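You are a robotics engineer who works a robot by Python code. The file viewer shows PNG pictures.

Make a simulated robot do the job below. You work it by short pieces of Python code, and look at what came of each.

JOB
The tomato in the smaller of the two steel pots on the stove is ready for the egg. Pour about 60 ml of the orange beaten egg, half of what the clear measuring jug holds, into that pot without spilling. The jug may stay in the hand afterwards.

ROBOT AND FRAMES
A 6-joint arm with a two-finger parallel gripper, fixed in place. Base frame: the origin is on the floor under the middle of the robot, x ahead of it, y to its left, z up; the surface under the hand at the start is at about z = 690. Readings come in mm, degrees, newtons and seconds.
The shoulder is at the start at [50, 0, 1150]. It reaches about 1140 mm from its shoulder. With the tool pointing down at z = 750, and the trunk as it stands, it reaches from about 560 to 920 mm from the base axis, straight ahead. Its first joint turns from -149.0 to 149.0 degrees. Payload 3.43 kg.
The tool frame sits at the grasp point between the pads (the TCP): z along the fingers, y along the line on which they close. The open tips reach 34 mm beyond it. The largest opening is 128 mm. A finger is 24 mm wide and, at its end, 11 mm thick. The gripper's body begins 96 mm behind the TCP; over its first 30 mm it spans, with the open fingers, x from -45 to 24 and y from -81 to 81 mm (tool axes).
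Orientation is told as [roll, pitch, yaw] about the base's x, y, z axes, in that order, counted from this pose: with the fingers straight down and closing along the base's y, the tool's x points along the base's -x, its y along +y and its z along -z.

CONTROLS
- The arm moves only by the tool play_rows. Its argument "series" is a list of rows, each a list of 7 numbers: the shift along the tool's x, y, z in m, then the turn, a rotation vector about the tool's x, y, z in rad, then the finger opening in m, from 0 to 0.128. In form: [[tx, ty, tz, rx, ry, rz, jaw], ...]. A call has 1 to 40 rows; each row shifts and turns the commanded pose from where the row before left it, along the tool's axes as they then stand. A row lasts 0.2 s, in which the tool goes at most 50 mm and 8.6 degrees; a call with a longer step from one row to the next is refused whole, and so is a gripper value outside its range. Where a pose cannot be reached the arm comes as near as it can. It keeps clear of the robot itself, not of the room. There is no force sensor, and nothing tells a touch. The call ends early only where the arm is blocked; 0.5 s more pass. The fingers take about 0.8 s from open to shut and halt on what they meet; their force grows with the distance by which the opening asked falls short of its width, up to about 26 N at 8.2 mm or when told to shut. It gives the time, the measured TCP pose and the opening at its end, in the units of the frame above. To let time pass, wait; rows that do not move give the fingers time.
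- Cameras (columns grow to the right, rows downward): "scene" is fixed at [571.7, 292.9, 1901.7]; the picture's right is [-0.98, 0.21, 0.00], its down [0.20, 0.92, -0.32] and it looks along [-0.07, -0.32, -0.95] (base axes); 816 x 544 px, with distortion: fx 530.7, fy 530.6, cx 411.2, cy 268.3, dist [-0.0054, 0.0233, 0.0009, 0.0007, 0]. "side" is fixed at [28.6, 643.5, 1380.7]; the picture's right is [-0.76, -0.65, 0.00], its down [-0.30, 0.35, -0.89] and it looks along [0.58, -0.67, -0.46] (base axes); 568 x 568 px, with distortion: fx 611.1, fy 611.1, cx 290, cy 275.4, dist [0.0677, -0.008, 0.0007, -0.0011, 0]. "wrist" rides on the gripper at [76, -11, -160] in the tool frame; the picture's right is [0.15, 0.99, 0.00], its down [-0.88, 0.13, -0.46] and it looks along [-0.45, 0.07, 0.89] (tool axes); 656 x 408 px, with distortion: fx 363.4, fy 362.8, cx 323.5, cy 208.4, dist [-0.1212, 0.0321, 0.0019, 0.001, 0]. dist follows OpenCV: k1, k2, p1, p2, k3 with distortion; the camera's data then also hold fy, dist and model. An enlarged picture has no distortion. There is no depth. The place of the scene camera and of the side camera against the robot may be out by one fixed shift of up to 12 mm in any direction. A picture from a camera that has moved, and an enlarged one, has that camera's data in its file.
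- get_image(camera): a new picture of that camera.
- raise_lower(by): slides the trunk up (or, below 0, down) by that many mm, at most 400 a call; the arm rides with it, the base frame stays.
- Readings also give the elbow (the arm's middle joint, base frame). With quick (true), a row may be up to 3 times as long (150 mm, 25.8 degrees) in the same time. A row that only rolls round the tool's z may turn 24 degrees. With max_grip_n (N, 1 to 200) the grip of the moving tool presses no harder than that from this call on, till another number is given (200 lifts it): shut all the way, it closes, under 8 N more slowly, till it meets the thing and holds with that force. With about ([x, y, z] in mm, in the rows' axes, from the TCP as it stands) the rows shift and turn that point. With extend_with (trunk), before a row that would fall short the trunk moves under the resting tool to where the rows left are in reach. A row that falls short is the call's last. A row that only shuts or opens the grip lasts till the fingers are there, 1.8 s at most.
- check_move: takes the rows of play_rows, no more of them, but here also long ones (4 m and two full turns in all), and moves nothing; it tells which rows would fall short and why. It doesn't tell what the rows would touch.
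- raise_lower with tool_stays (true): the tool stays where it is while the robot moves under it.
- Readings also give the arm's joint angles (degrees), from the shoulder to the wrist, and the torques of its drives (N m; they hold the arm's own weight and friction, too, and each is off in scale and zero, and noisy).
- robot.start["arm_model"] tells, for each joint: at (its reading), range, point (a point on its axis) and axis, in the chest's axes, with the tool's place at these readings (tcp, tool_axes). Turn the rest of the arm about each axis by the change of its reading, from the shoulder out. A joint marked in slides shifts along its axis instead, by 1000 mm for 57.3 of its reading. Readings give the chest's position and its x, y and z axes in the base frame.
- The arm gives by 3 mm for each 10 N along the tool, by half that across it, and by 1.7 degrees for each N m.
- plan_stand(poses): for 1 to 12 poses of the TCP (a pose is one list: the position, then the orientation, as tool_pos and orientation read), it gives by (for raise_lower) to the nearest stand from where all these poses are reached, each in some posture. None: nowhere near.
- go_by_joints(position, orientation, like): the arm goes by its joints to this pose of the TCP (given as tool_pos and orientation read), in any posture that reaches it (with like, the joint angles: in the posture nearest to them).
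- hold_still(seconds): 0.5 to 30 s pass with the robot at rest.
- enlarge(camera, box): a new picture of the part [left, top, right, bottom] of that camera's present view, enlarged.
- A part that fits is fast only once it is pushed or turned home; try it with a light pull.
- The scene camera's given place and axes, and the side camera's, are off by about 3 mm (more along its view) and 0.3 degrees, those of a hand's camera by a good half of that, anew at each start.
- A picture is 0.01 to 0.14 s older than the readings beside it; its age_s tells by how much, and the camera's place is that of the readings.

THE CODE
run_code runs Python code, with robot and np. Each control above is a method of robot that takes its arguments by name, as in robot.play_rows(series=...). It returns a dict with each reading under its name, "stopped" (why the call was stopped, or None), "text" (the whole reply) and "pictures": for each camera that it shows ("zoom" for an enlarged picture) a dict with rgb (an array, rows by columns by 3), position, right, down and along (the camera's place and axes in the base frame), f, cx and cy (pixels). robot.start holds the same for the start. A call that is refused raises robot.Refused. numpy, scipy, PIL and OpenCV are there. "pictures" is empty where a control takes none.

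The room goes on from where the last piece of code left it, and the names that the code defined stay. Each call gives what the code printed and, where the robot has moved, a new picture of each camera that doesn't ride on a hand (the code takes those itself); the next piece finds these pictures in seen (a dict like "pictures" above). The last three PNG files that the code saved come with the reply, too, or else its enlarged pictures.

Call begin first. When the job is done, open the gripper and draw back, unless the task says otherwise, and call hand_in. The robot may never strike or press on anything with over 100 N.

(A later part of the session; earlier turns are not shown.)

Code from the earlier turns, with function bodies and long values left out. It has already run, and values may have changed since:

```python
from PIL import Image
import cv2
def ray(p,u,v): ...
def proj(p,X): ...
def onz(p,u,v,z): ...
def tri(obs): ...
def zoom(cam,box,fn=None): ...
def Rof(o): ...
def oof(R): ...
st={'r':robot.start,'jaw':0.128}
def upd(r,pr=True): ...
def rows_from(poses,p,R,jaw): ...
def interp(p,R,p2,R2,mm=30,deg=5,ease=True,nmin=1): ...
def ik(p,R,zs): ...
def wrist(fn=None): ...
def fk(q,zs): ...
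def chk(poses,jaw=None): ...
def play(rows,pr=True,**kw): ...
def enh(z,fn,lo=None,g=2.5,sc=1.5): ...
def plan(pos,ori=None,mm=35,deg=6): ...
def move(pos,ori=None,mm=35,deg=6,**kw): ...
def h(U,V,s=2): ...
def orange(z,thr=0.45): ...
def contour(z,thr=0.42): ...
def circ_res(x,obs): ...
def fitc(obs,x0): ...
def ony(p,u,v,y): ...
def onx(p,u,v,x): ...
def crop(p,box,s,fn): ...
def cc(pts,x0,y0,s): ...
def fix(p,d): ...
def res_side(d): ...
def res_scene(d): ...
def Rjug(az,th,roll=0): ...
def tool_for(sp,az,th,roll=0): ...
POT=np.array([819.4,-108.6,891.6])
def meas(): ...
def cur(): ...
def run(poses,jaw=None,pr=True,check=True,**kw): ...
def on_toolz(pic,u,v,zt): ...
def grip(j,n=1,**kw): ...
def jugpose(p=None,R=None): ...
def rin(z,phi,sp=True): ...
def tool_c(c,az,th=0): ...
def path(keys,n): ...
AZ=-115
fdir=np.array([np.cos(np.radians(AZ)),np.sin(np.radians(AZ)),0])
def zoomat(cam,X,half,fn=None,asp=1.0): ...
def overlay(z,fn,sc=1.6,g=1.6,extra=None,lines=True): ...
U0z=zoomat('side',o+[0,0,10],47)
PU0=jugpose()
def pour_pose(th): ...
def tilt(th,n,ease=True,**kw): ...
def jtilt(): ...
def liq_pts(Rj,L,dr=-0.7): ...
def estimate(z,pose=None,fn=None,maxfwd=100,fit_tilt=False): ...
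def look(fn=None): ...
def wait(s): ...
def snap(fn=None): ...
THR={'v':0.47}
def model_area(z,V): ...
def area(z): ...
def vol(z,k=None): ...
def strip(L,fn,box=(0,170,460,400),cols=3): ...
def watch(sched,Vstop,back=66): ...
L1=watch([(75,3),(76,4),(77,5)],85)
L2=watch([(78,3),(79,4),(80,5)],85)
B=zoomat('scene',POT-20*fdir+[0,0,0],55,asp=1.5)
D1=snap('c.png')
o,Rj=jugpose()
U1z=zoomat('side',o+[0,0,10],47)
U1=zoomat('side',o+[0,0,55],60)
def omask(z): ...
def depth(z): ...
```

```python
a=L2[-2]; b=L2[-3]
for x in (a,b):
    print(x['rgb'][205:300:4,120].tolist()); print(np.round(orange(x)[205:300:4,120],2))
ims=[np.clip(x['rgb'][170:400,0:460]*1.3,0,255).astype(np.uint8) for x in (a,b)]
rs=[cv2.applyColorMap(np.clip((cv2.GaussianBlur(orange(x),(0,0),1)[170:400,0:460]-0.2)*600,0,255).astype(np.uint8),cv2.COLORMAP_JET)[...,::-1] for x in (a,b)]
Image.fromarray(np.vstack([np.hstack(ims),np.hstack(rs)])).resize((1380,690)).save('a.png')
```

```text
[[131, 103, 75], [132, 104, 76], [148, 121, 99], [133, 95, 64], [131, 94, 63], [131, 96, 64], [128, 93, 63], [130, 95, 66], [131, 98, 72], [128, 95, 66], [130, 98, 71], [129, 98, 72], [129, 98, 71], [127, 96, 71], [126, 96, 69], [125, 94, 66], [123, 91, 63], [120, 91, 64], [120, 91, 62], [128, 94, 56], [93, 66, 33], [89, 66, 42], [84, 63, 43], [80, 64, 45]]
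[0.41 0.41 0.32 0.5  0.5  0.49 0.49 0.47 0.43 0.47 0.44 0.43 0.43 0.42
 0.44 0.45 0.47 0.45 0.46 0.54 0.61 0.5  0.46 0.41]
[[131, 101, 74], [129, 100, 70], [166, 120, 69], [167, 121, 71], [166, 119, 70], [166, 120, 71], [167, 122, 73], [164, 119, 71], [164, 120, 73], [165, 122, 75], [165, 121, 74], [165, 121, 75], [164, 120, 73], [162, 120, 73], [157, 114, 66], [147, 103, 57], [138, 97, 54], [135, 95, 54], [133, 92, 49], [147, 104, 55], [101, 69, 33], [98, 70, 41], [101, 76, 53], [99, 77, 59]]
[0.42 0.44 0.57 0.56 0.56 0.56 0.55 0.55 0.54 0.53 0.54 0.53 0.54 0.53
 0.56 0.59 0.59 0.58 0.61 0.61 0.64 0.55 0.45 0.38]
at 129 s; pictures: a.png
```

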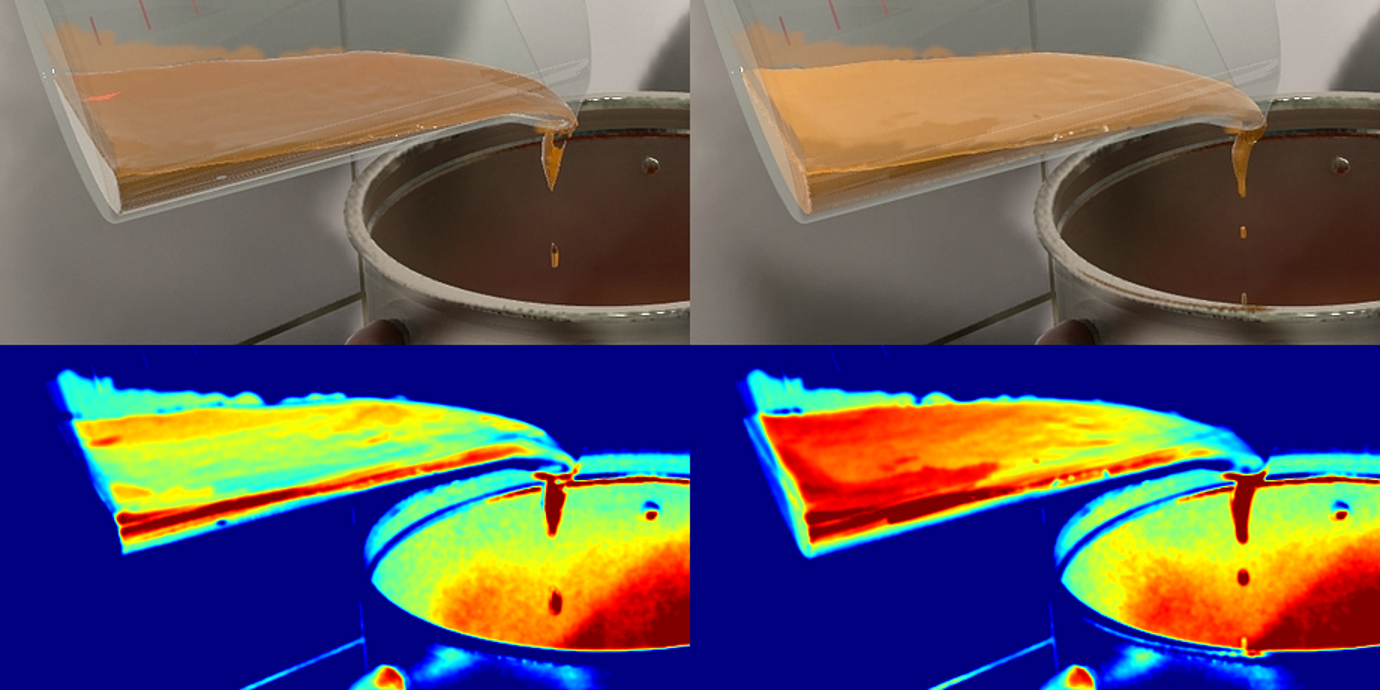

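```python
THR['v']=0.45
def isdark(z):
    o,Rj=z['pose']; u,v=proj(z,o+Rj@[38,0,30])[0].astype(int)
    return np.median(z['rgb'][v-10:v+5,u-25:u+25,0])<143
print([int(isdark(a)) for a in L2[:-1]])
def watch(sched,Vstop,back=62,maxdark=3):
    L=[]; nd=0
    for th,n in sched:
        if abs(th-st['th'])>1e-6: tilt(th,2,check=False,pr=False)
        for i in range(n):
            if i: wait(0.5)
            a=snap(); L.append(a)
            if isdark(a): nd+=1; a['V']='dark'; print(a['t'],round(a['tilt'],2),'dark')
            else: nd=0; a['V']=vol(a); print(a['t'],round(a['tilt'],2),a['V'])
            if nd>=maxdark or (nd==0 and a['V']<Vstop): tilt(back,5,check=False); return L
    tilt(back,5,check=False); return L
tilt(66,28,pr=False); tilt(79,10,pr=False)
L3=watch([(80,3),(81,3),(82,4),(83,4)],76)
wait(2); tilt(55,5,pr=False); wait(2); D2=snap('b.png')
strip(L3,'a.png')
print(estimate(D1,D1['pose']),estimate(D2,D2['pose']))
```

```text
[0, 0, 0, 0, 0, 0, 0, 0, 1]
141.4 80.09 98.7
142.1 79.79 96.6
142.8 79.79 97.0
143.6 80.78 92.0
144.3 80.78 93.5
145.0 80.88 87.4
146.0 82.09 dark
146.6 82.09 86.1
147.3 82.09 dark
147.9 82.09 dark
148.6 82.79 dark
t 150.1 pos [878.0, 17.5, 1075.2] ori [-1.5, 82.2, -116.3] gap 21.8 q [15.8, 80.9, 0.0, 13.8, 83.7, -79.6, 82.3] chest 1228.9 stopped None
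(np.float64(105.7), array([-4.29,  2.93, -2.43,  0.  ]), 1.5) (np.float64(81.5), array([-4.  ,  3.66, -6.28,  0.  ]), 1.93)
at 156 s; pictures: scene, side, b.png, a.png
```

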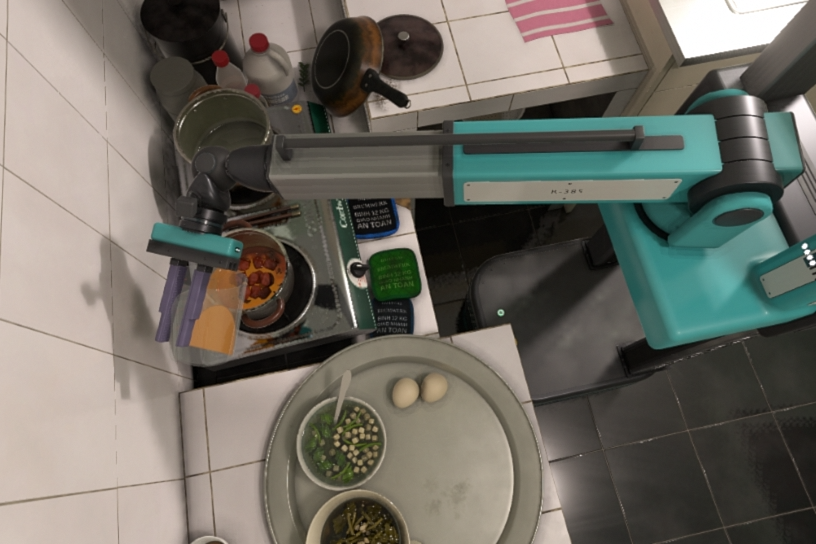

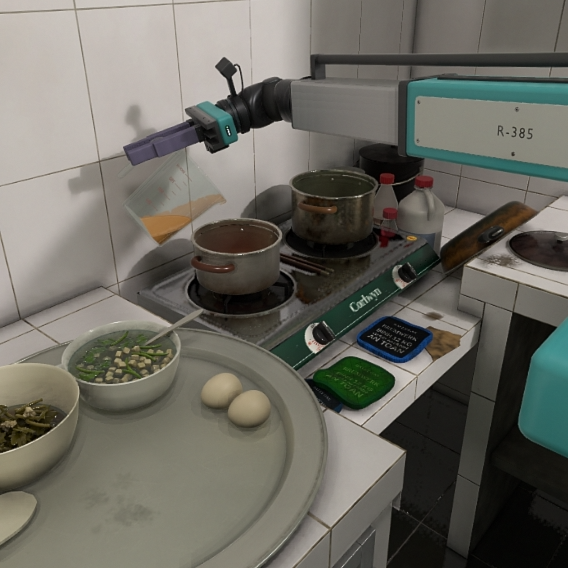

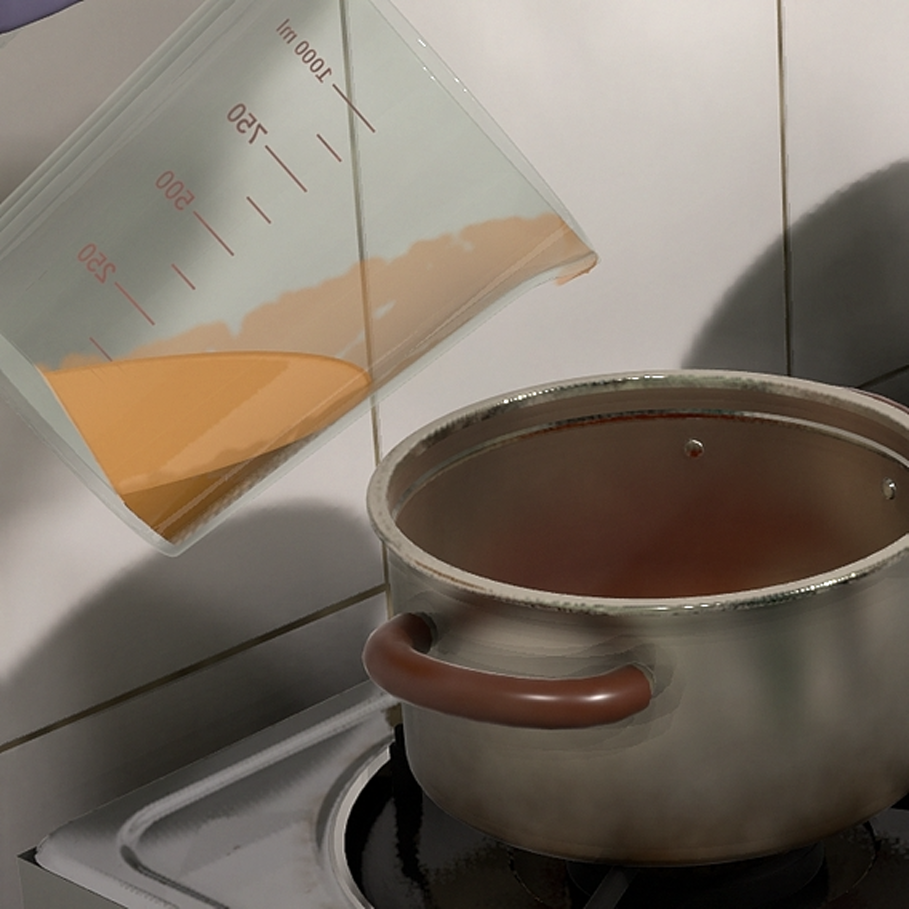

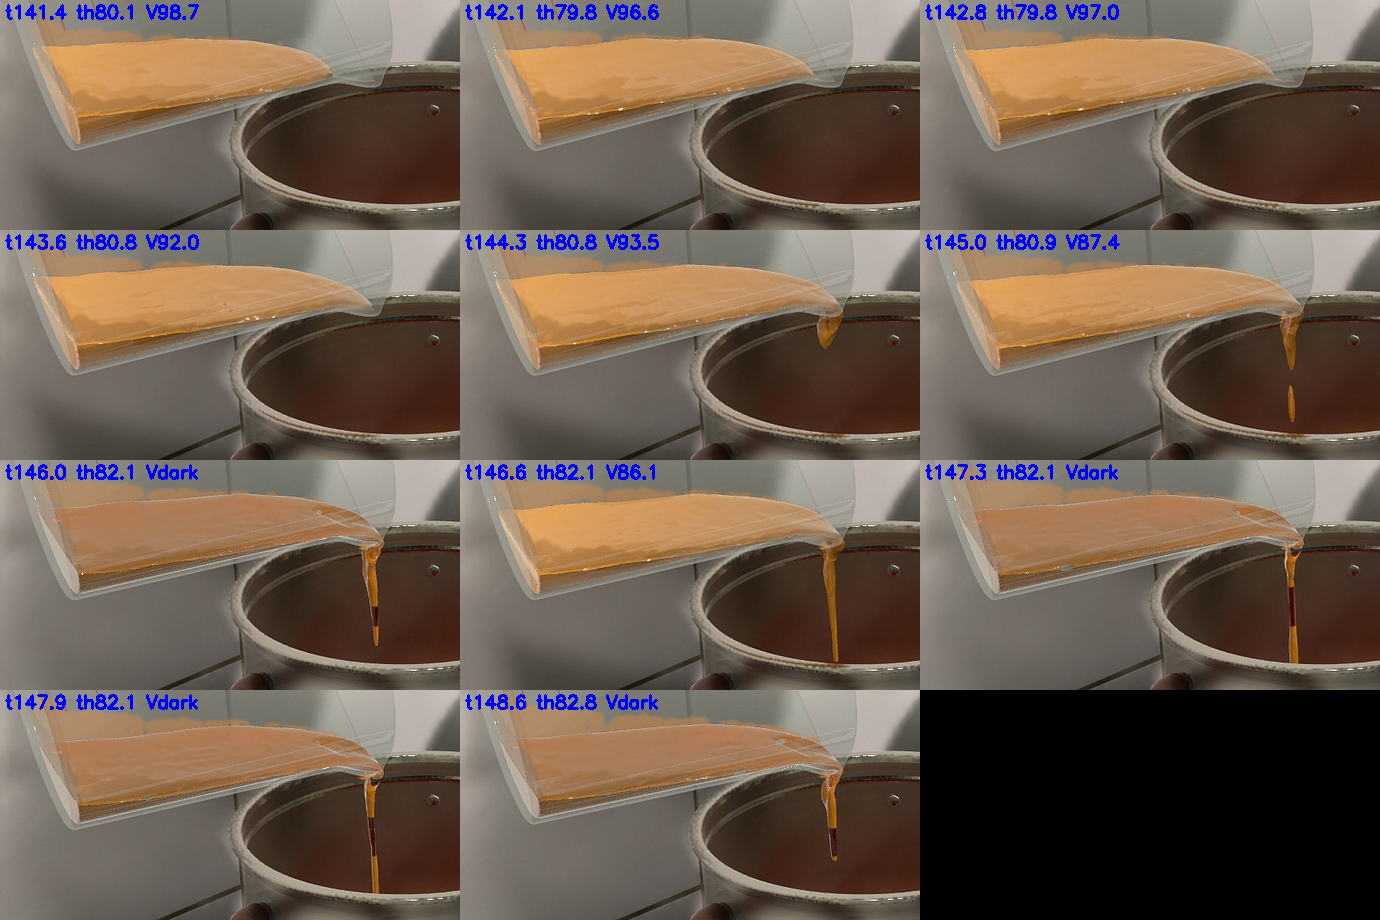

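```python
def upright(fn='a.png'):
    tilt(0,26,pr=False); wait(3)
    o,Rj=jugpose()
    z=zoomat('side',o+[0,0,10],47); z['pose']=jugpose(); overlay(z,fn,lines=False)
    d=depth(z)*3703.2/z['f']; print(d,'left by wall',120*d[0]/51.73*(1+0.0004*(d[0]-51.73)),'by outline',120-(173.17-d[1])*120/51.73)
    return z
U2z=upright()
```

```text
[ 37.11 158.77] left by wall 85.57113827446301 by outline 86.60594528361055
at 168 s; pictures: scene, side, a.png
```

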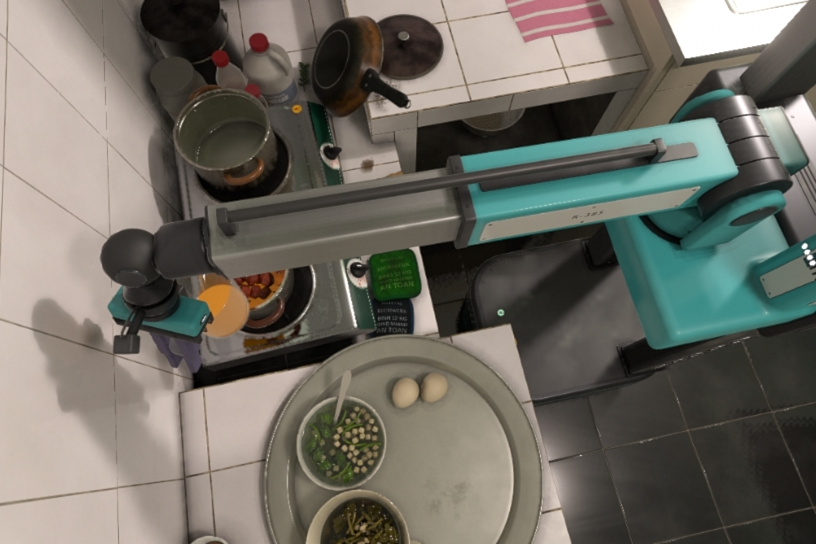

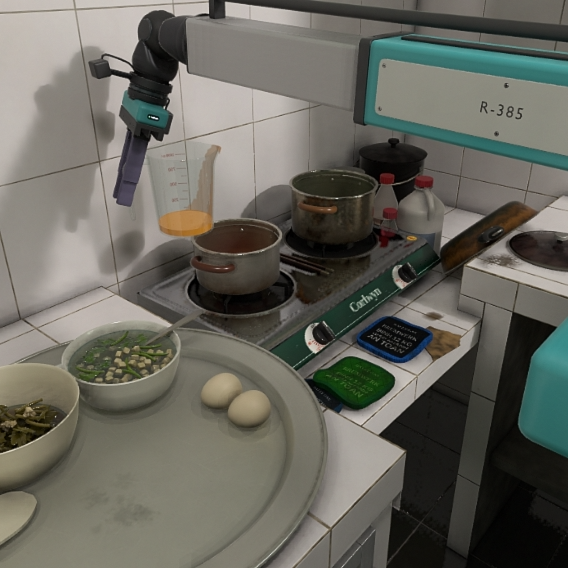

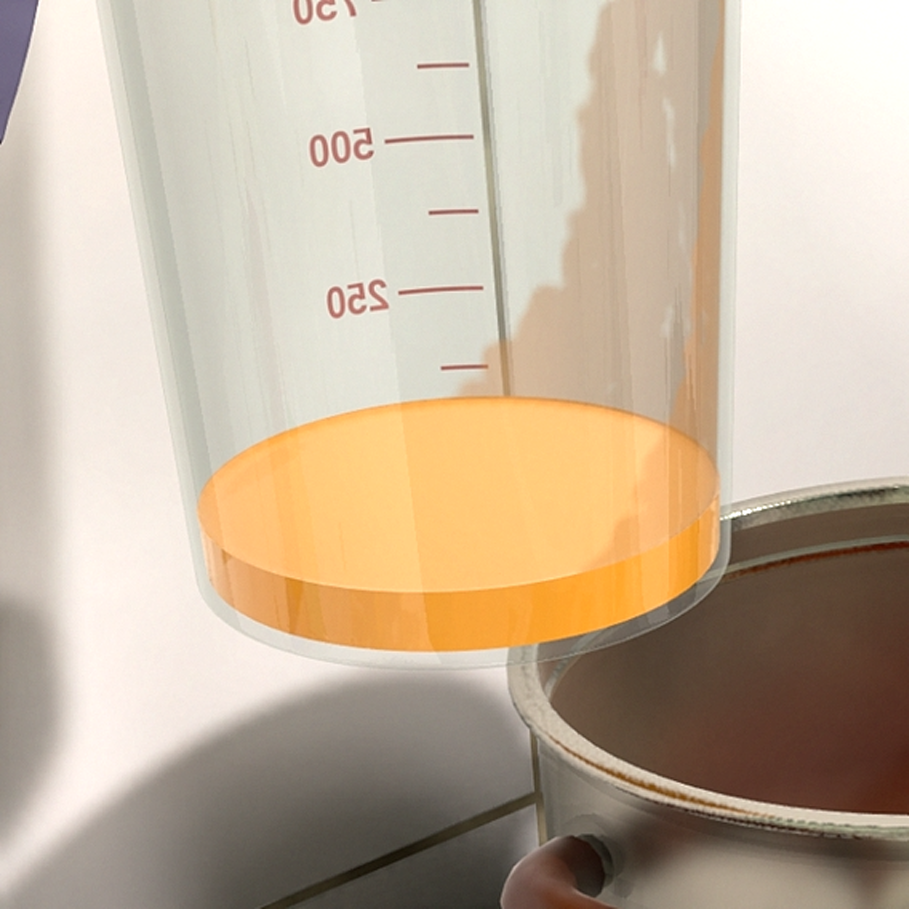

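```python
tilt(66,28,pr=False); tilt(81,10,pr=False)
L4=watch([(82,2),(83,3),(84,4)],58,maxdark=99)
wait(2); tilt(55,5,pr=False); wait(2); D3=snap()
strip(L4,'b.png')
U3z=upright()
print(estimate(D3,D3['pose']))
```

```text
180.7 81.89 75.4
181.4 81.79 76.0
182.2 82.79 78.7
182.9 82.79 74.3
183.7 82.79 75.6
184.6 83.89 74.8
185.3 83.89 dark
185.9 83.89 71.7
186.6 83.89 dark
t 188.2 pos [876.2, 16.7, 1075.6] ori [-3.7, 82.2, -118.7] gap 21.8 q [15.8, 81.0, 0.0, 13.8, 83.6, -79.8, 82.7] chest 1228.9 stopped None
[ 32.   154.16] left by wall 73.64472636776141 by outline 75.90841433882919
(np.float64(59.8), array([ -4.23,   4.74, -10.25,   0.  ]), 1.73)
at 204 s; pictures: scene, side, b.png, a.png
```

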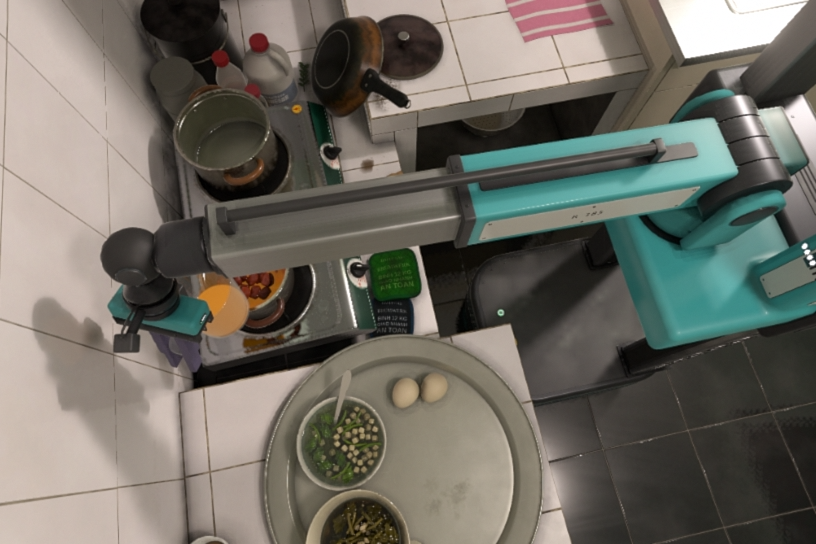

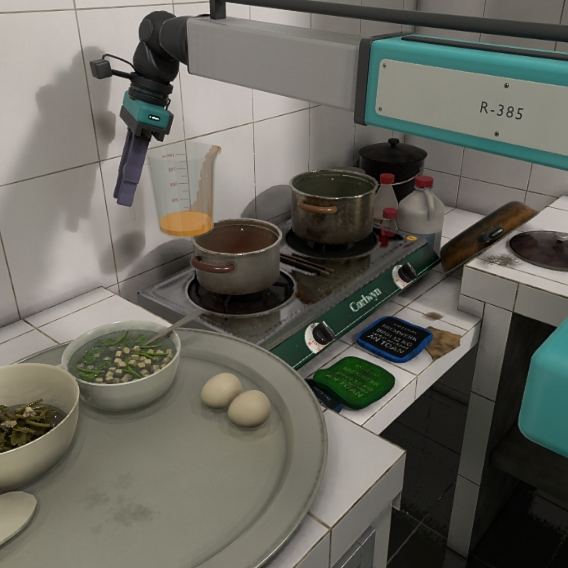

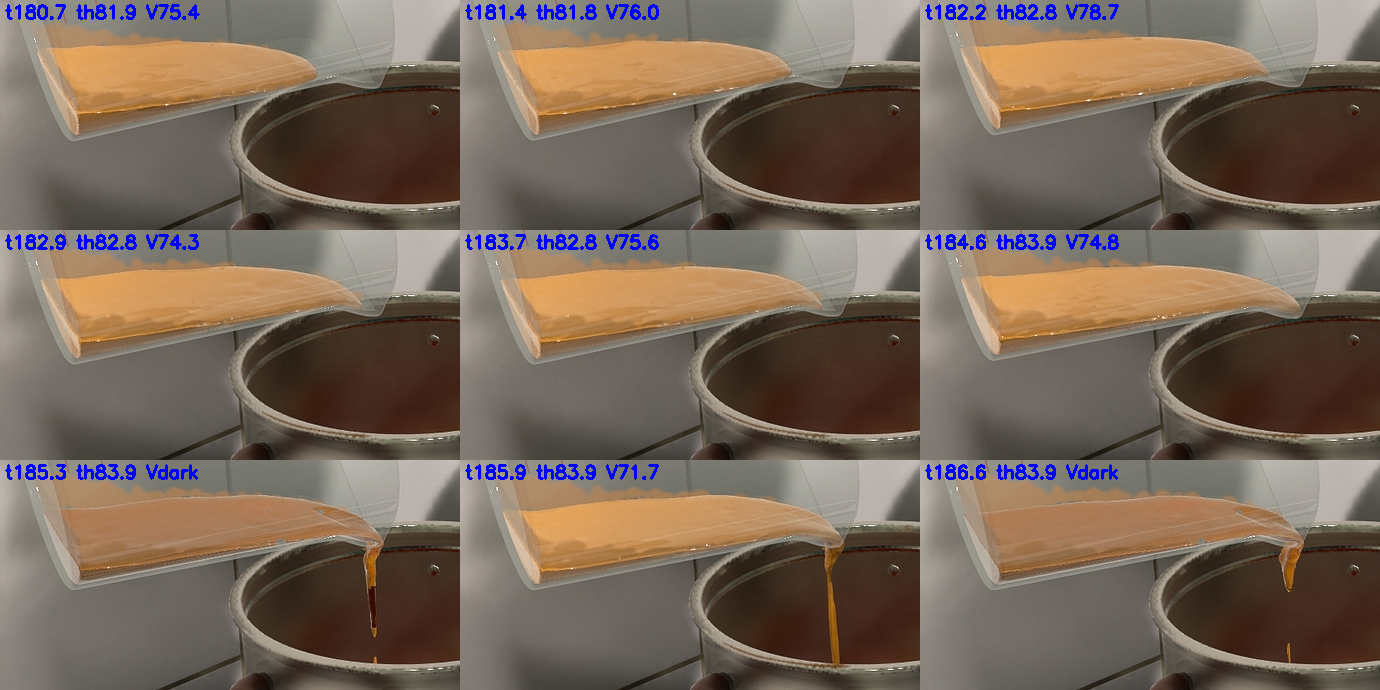

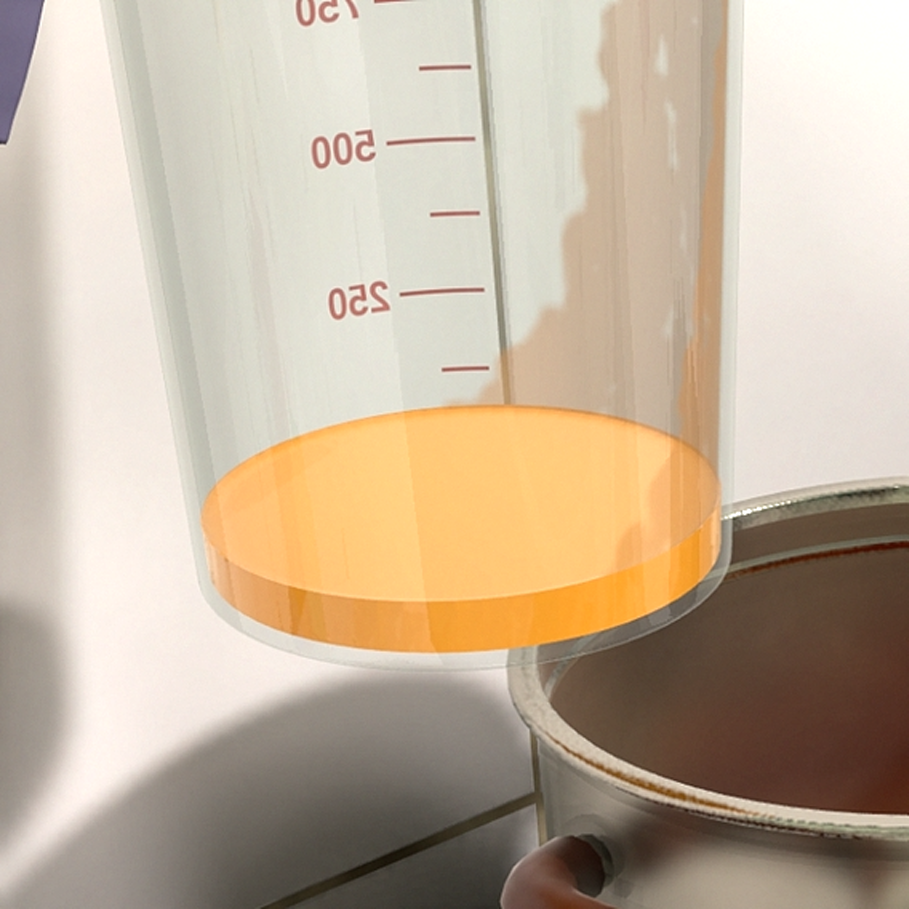

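```python
def stream(a):
    im=a['rgb'][262:285,355:392].astype(float)
    return int(((im[...,0]>105)&((im[...,0]-im[...,2])>55)).sum())
print([stream(a) for a in L3],[stream(a) for a in L4])
def timed(th,dur,tmax=7):
    L=[]; t_on=None; tilt(th,3,check=False,pr=False); t0=st['r']['clock']
    while True:
        a=snap(); a['V']=stream(a); L.append(a); t=a['t']
        if t_on is None and a['V']>25: t_on=t
        print(t,round(a['tilt'],2),a['V'])
        if (t_on is not None and t-t_on>=dur-0.3) or t-t0>tmax: break
        wait(0.5)
    tilt(62,5,check=False); return L
print(chk([pour_pose(t) for t in (40,66,80,87)]))
tilt(66,28,pr=False); tilt(83,10,pr=False); wait(1); tilt(84.2,3,pr=False,check=False); wait(1)
L5=timed(85.3,2.1)
wait(2); tilt(55,5,pr=False); wait(2)
strip(L5,'b.png')
U4z=upright()
```

```text
[0, 0, 0, 0, 142, 110, 197, 97, 151, 146, 144] [0, 0, 0, 0, 0, 0, 198, 55, 201]
every row is in reach
219.4 85.09 0
220.0 85.19 35
220.6 85.19 118
221.2 85.19 55
221.8 85.19 134
t 223.3 pos [875.6, 15.2, 1073.9] ori [-3.3, 82.3, -118.2] gap 21.8 q [15.9, 80.9, 0.0, 13.8, 83.7, -79.9, 82.5] chest 1228.9 stopped None
[ 27.93 149.49] left by wall 64.16860062090537 by outline 65.06148105563511
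at 238 s; pictures: scene, side, b.png, a.png
```

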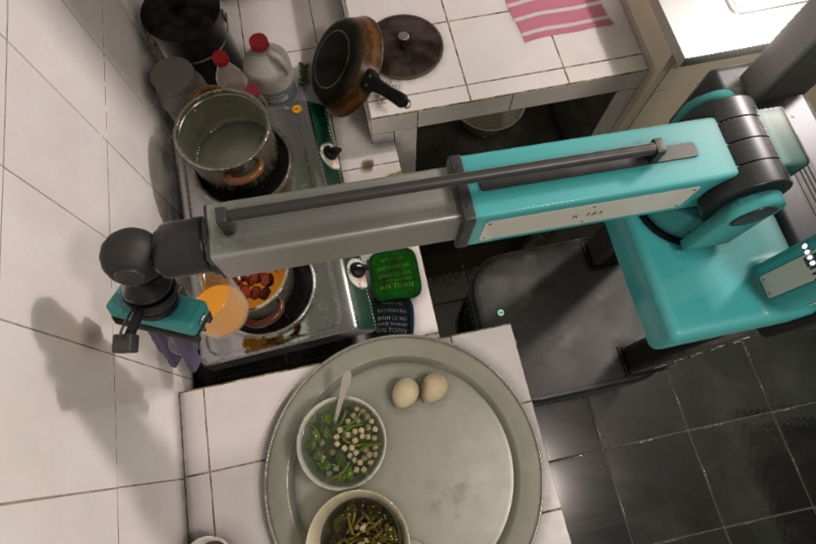

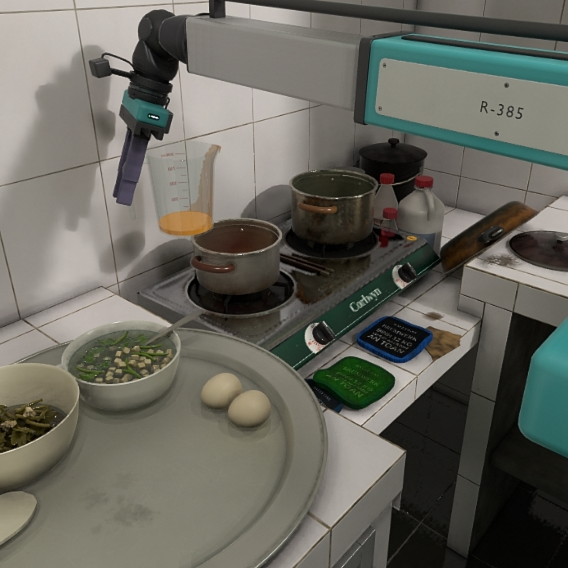

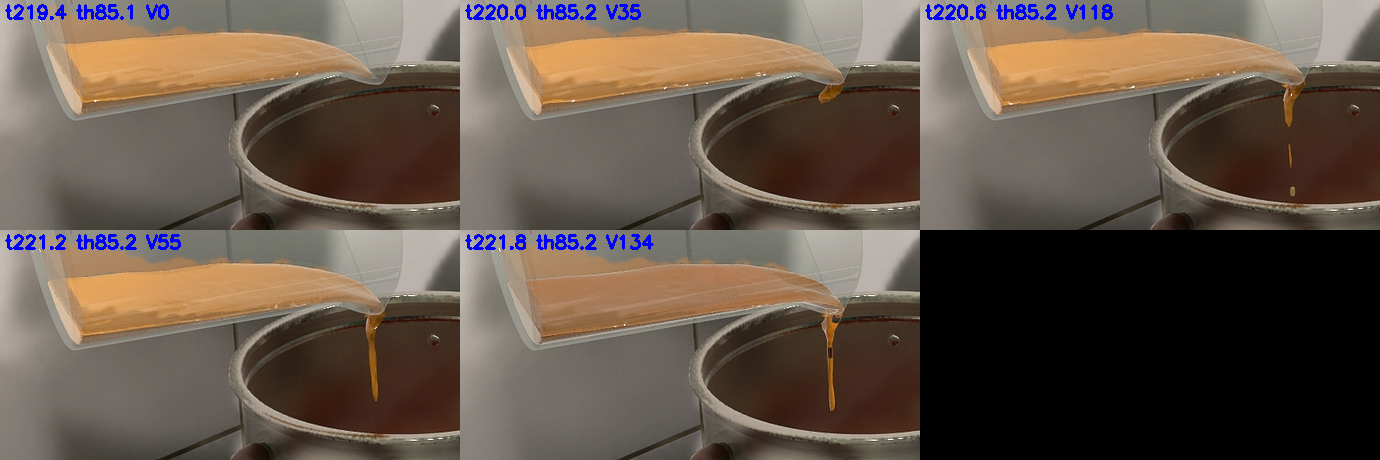

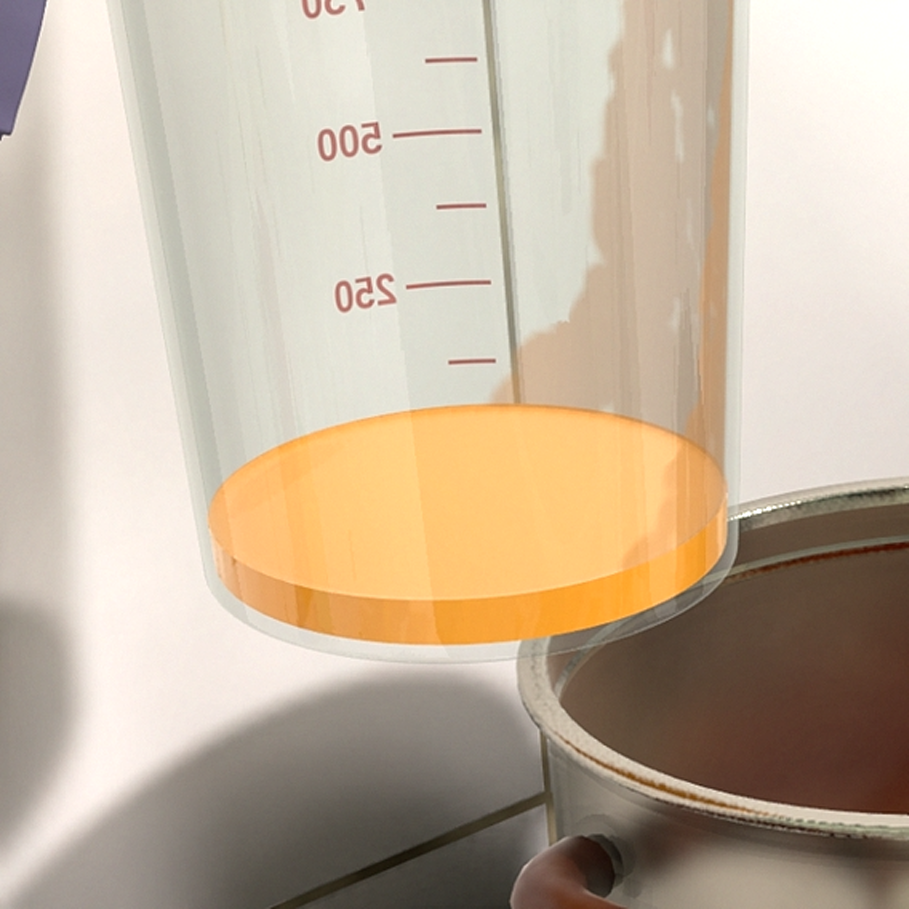

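```python
tilt(66,28,pr=False); tilt(84,10,pr=False); wait(1); tilt(85.3,3,pr=False,check=False); wait(1)
L6=timed(86.4,0.8,tmax=5)
wait(2.5); tilt(55,5,pr=False); wait(2.5)
B=zoomat('scene',POT-30*fdir+[0,0,-20],85,asp=1.5); overlay(B,'c.png',g=1.3,lines=False)
strip(L6,'b.png')
U5z=upright()
```

```text
250.1 86.66 0
250.7 86.57 78
251.3 86.57 147
t 252.9 pos [878.3, 15.6, 1075.7] ori [-3.0, 82.0, -118.4] gap 21.8 q [15.7, 81.0, 0.0, 13.8, 83.5, -79.3, 82.7] chest 1228.9 stopped None
[ 25.19 146.21] left by wall 57.82482488826174 by outline 57.45246934946364
at 270 s; pictures: scene, side, c.png, b.png, a.png
```

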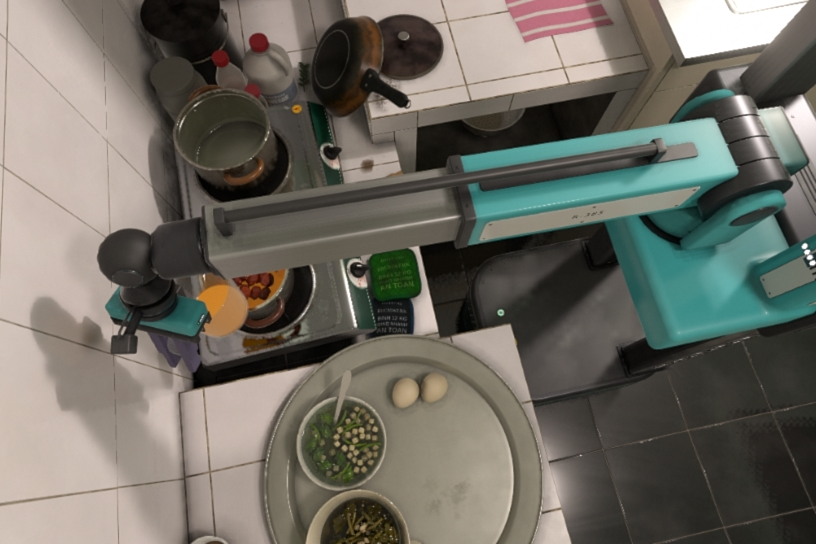

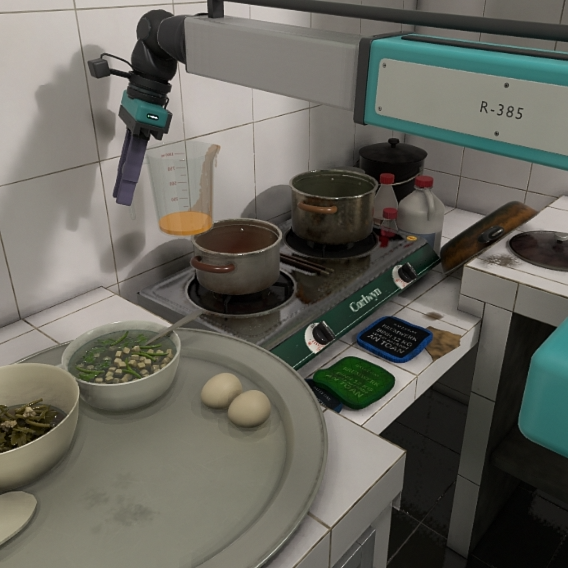

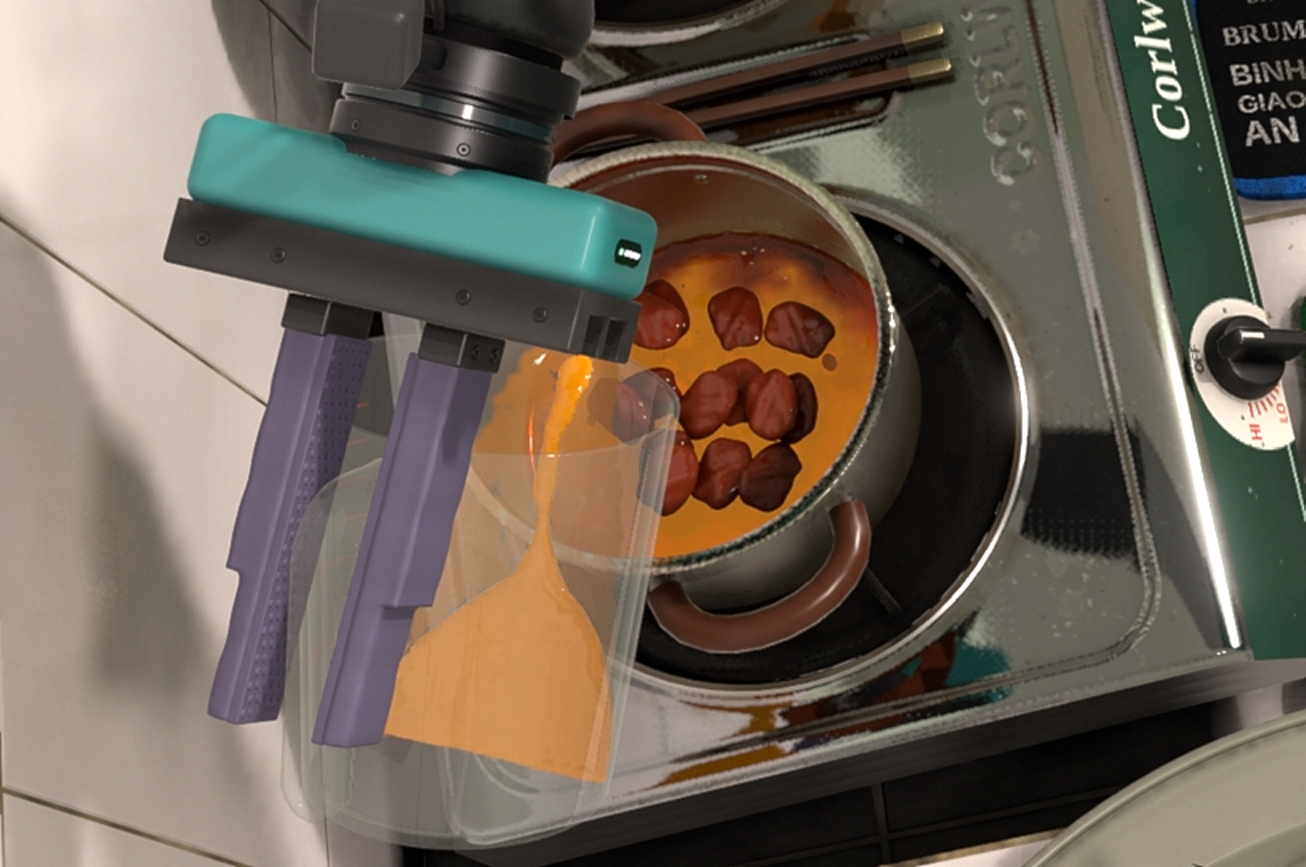

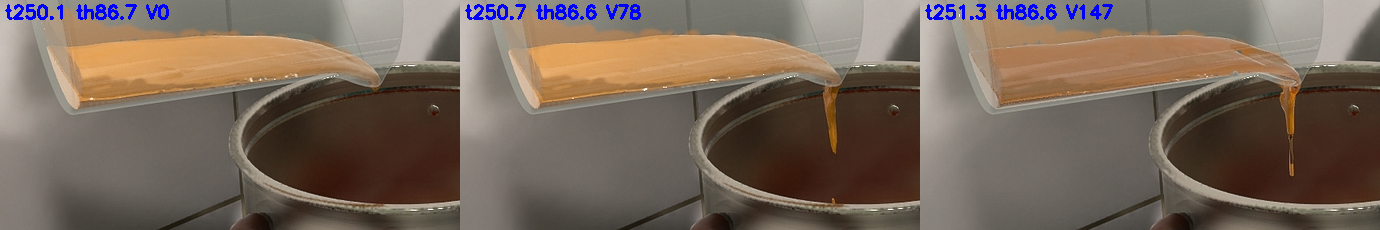

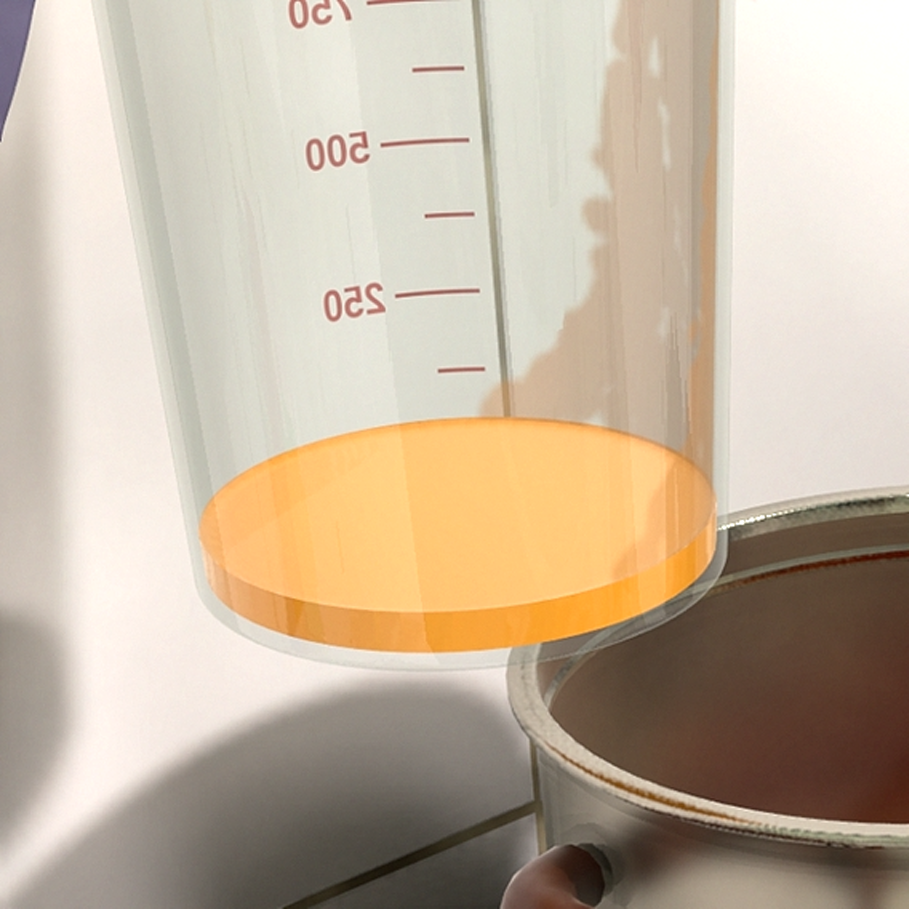

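```python
o,Rj=jugpose(*cur()); print(o)
ks=path([[*o,AZ],[*o[:2],955,AZ]],[4])+path([[*o[:2],955,AZ],[485,335,950,-60]],[36])
run([tool_c(k[:3],k[3]) for k in ks])
ks=path([[485,335,950,-60],[473.2,335.1,846.3,-1.2]],[24])
run([tool_c(k[:3],k[3]) for k in ks])
Z12=zoom('wrist',[200,110,440,300]); enh(Z12,'a.png',sc=2)
z=zoom('scene',[165,190,375,380],'b.png')
z=zoom('side',[130,190,330,390],'c.png')
```

```text
[859.76 -22.05 935.  ]
t 281.8 pos [433.5, 417.2, 1040.5] ori [0.4, 19.8, -60.4] gap 21.8 q [-39.0, 94.5, 0.0, 1.5, 19.5, -90.7, 100.4] chest 1228.9 stopped None
t 286.9 pos [374.5, 334.0, 934.4] ori [0.1, 19.7, -1.5] gap 21.8 q [-39.0, 83.3, 0.0, 0.5, 12.9, -98.3, 40.8] chest 1228.9 stopped None
at 288 s; pictures: scene, side, a.png, b.png, c.png
```

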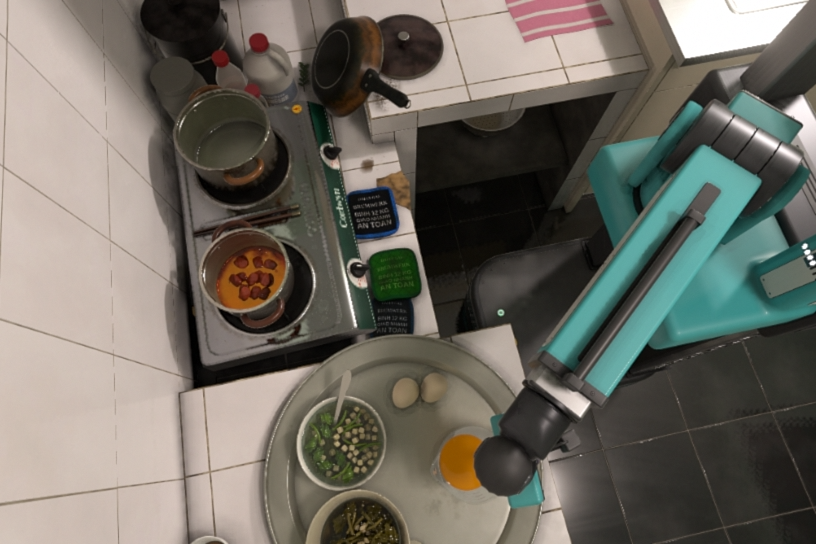

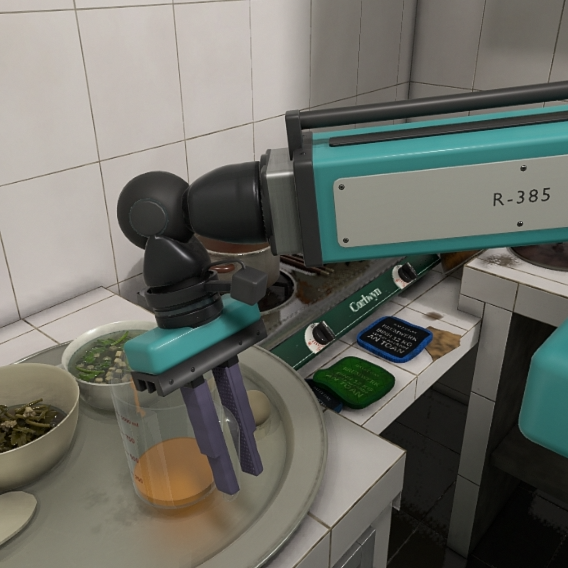

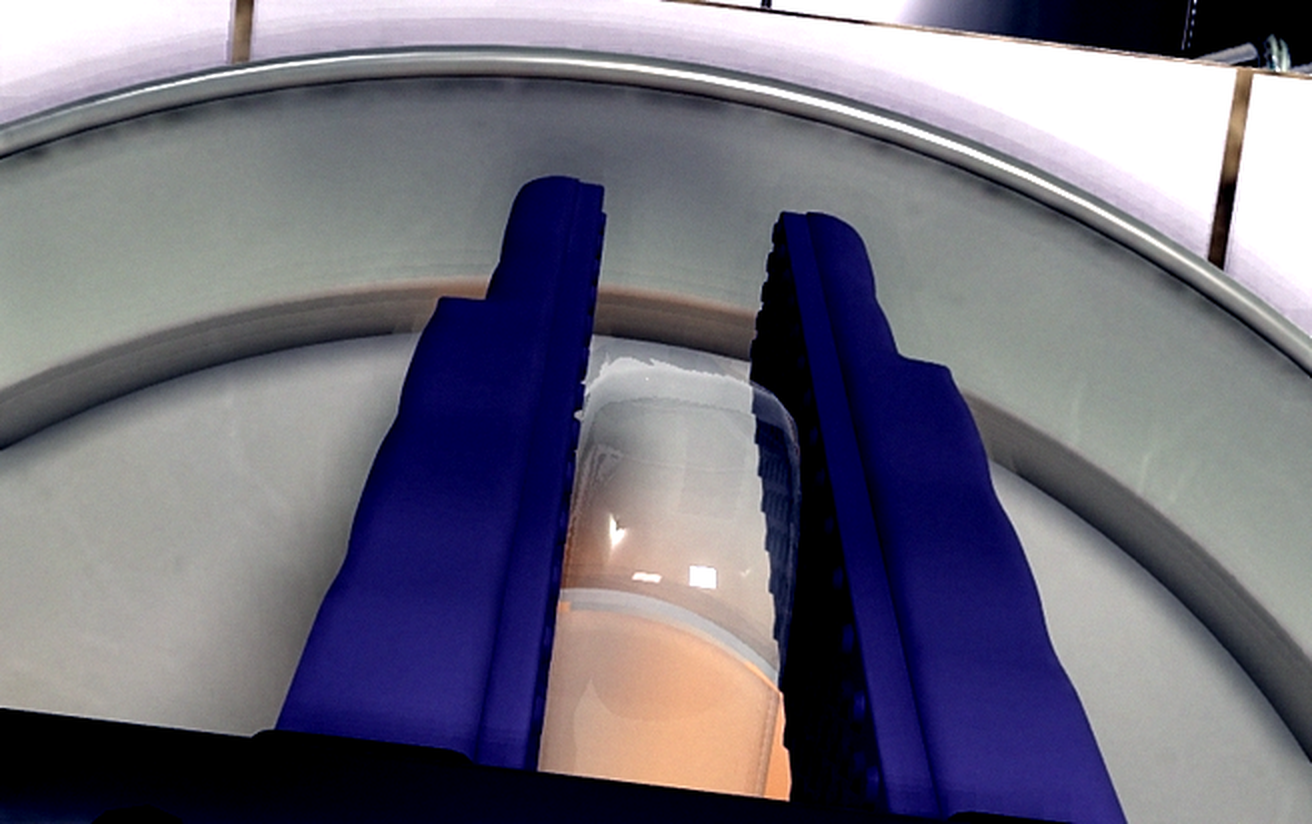

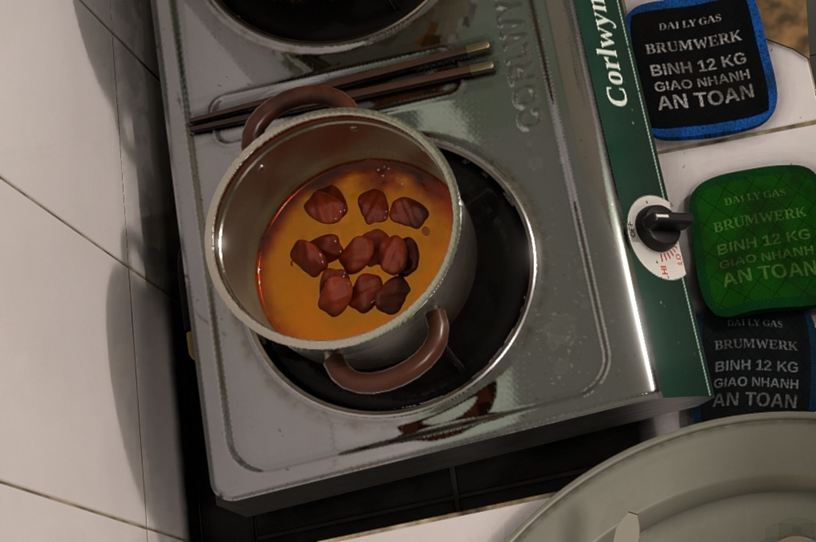

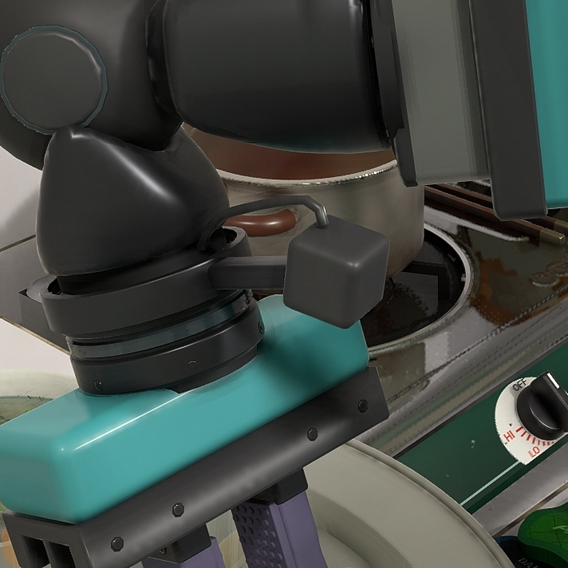

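```python
move([365.5,334,908],[0,20,-2],mm=7,deg=2)
move([365.5,334,900.7],[0,20,-2],mm=2,deg=2)
rows=[[0,0,0,0,0,0,j] for j in (0.016,0.020,0.024,0.030,0.040,0.052,0.064,0.064)]
upd(robot.play_rows(series=rows)); st['jaw']=0.064
z=zoom('side',[110,360,290,540]); enh(z,'a.png',sc=1.6,g=2)
```

```text
t 290.3 pos [364.9, 328.9, 907.2] ori [0.0, 19.7, -1.5] gap 21.8 q [-39.4, 80.2, 0.0, 0.2, 12.9, -95.2, 40.5] chest 1228.9 stopped None
t 291.9 pos [363.7, 330.8, 900.8] ori [0.0, 19.5, -1.6] gap 21.8 q [-39.6, 79.6, 0.0, 0.2, 12.7, -94.4, 40.5] chest 1228.9 stopped None
t 294.4 pos [365.6, 330.8, 899.3] ori [0.0, 19.5, -1.7] gap 64.3 q [-39.5, 79.5, 0.0, 0.3, 12.7, -94.3, 40.5] chest 1228.9 stopped None
at 294 s; pictures: scene, side, a.png
```

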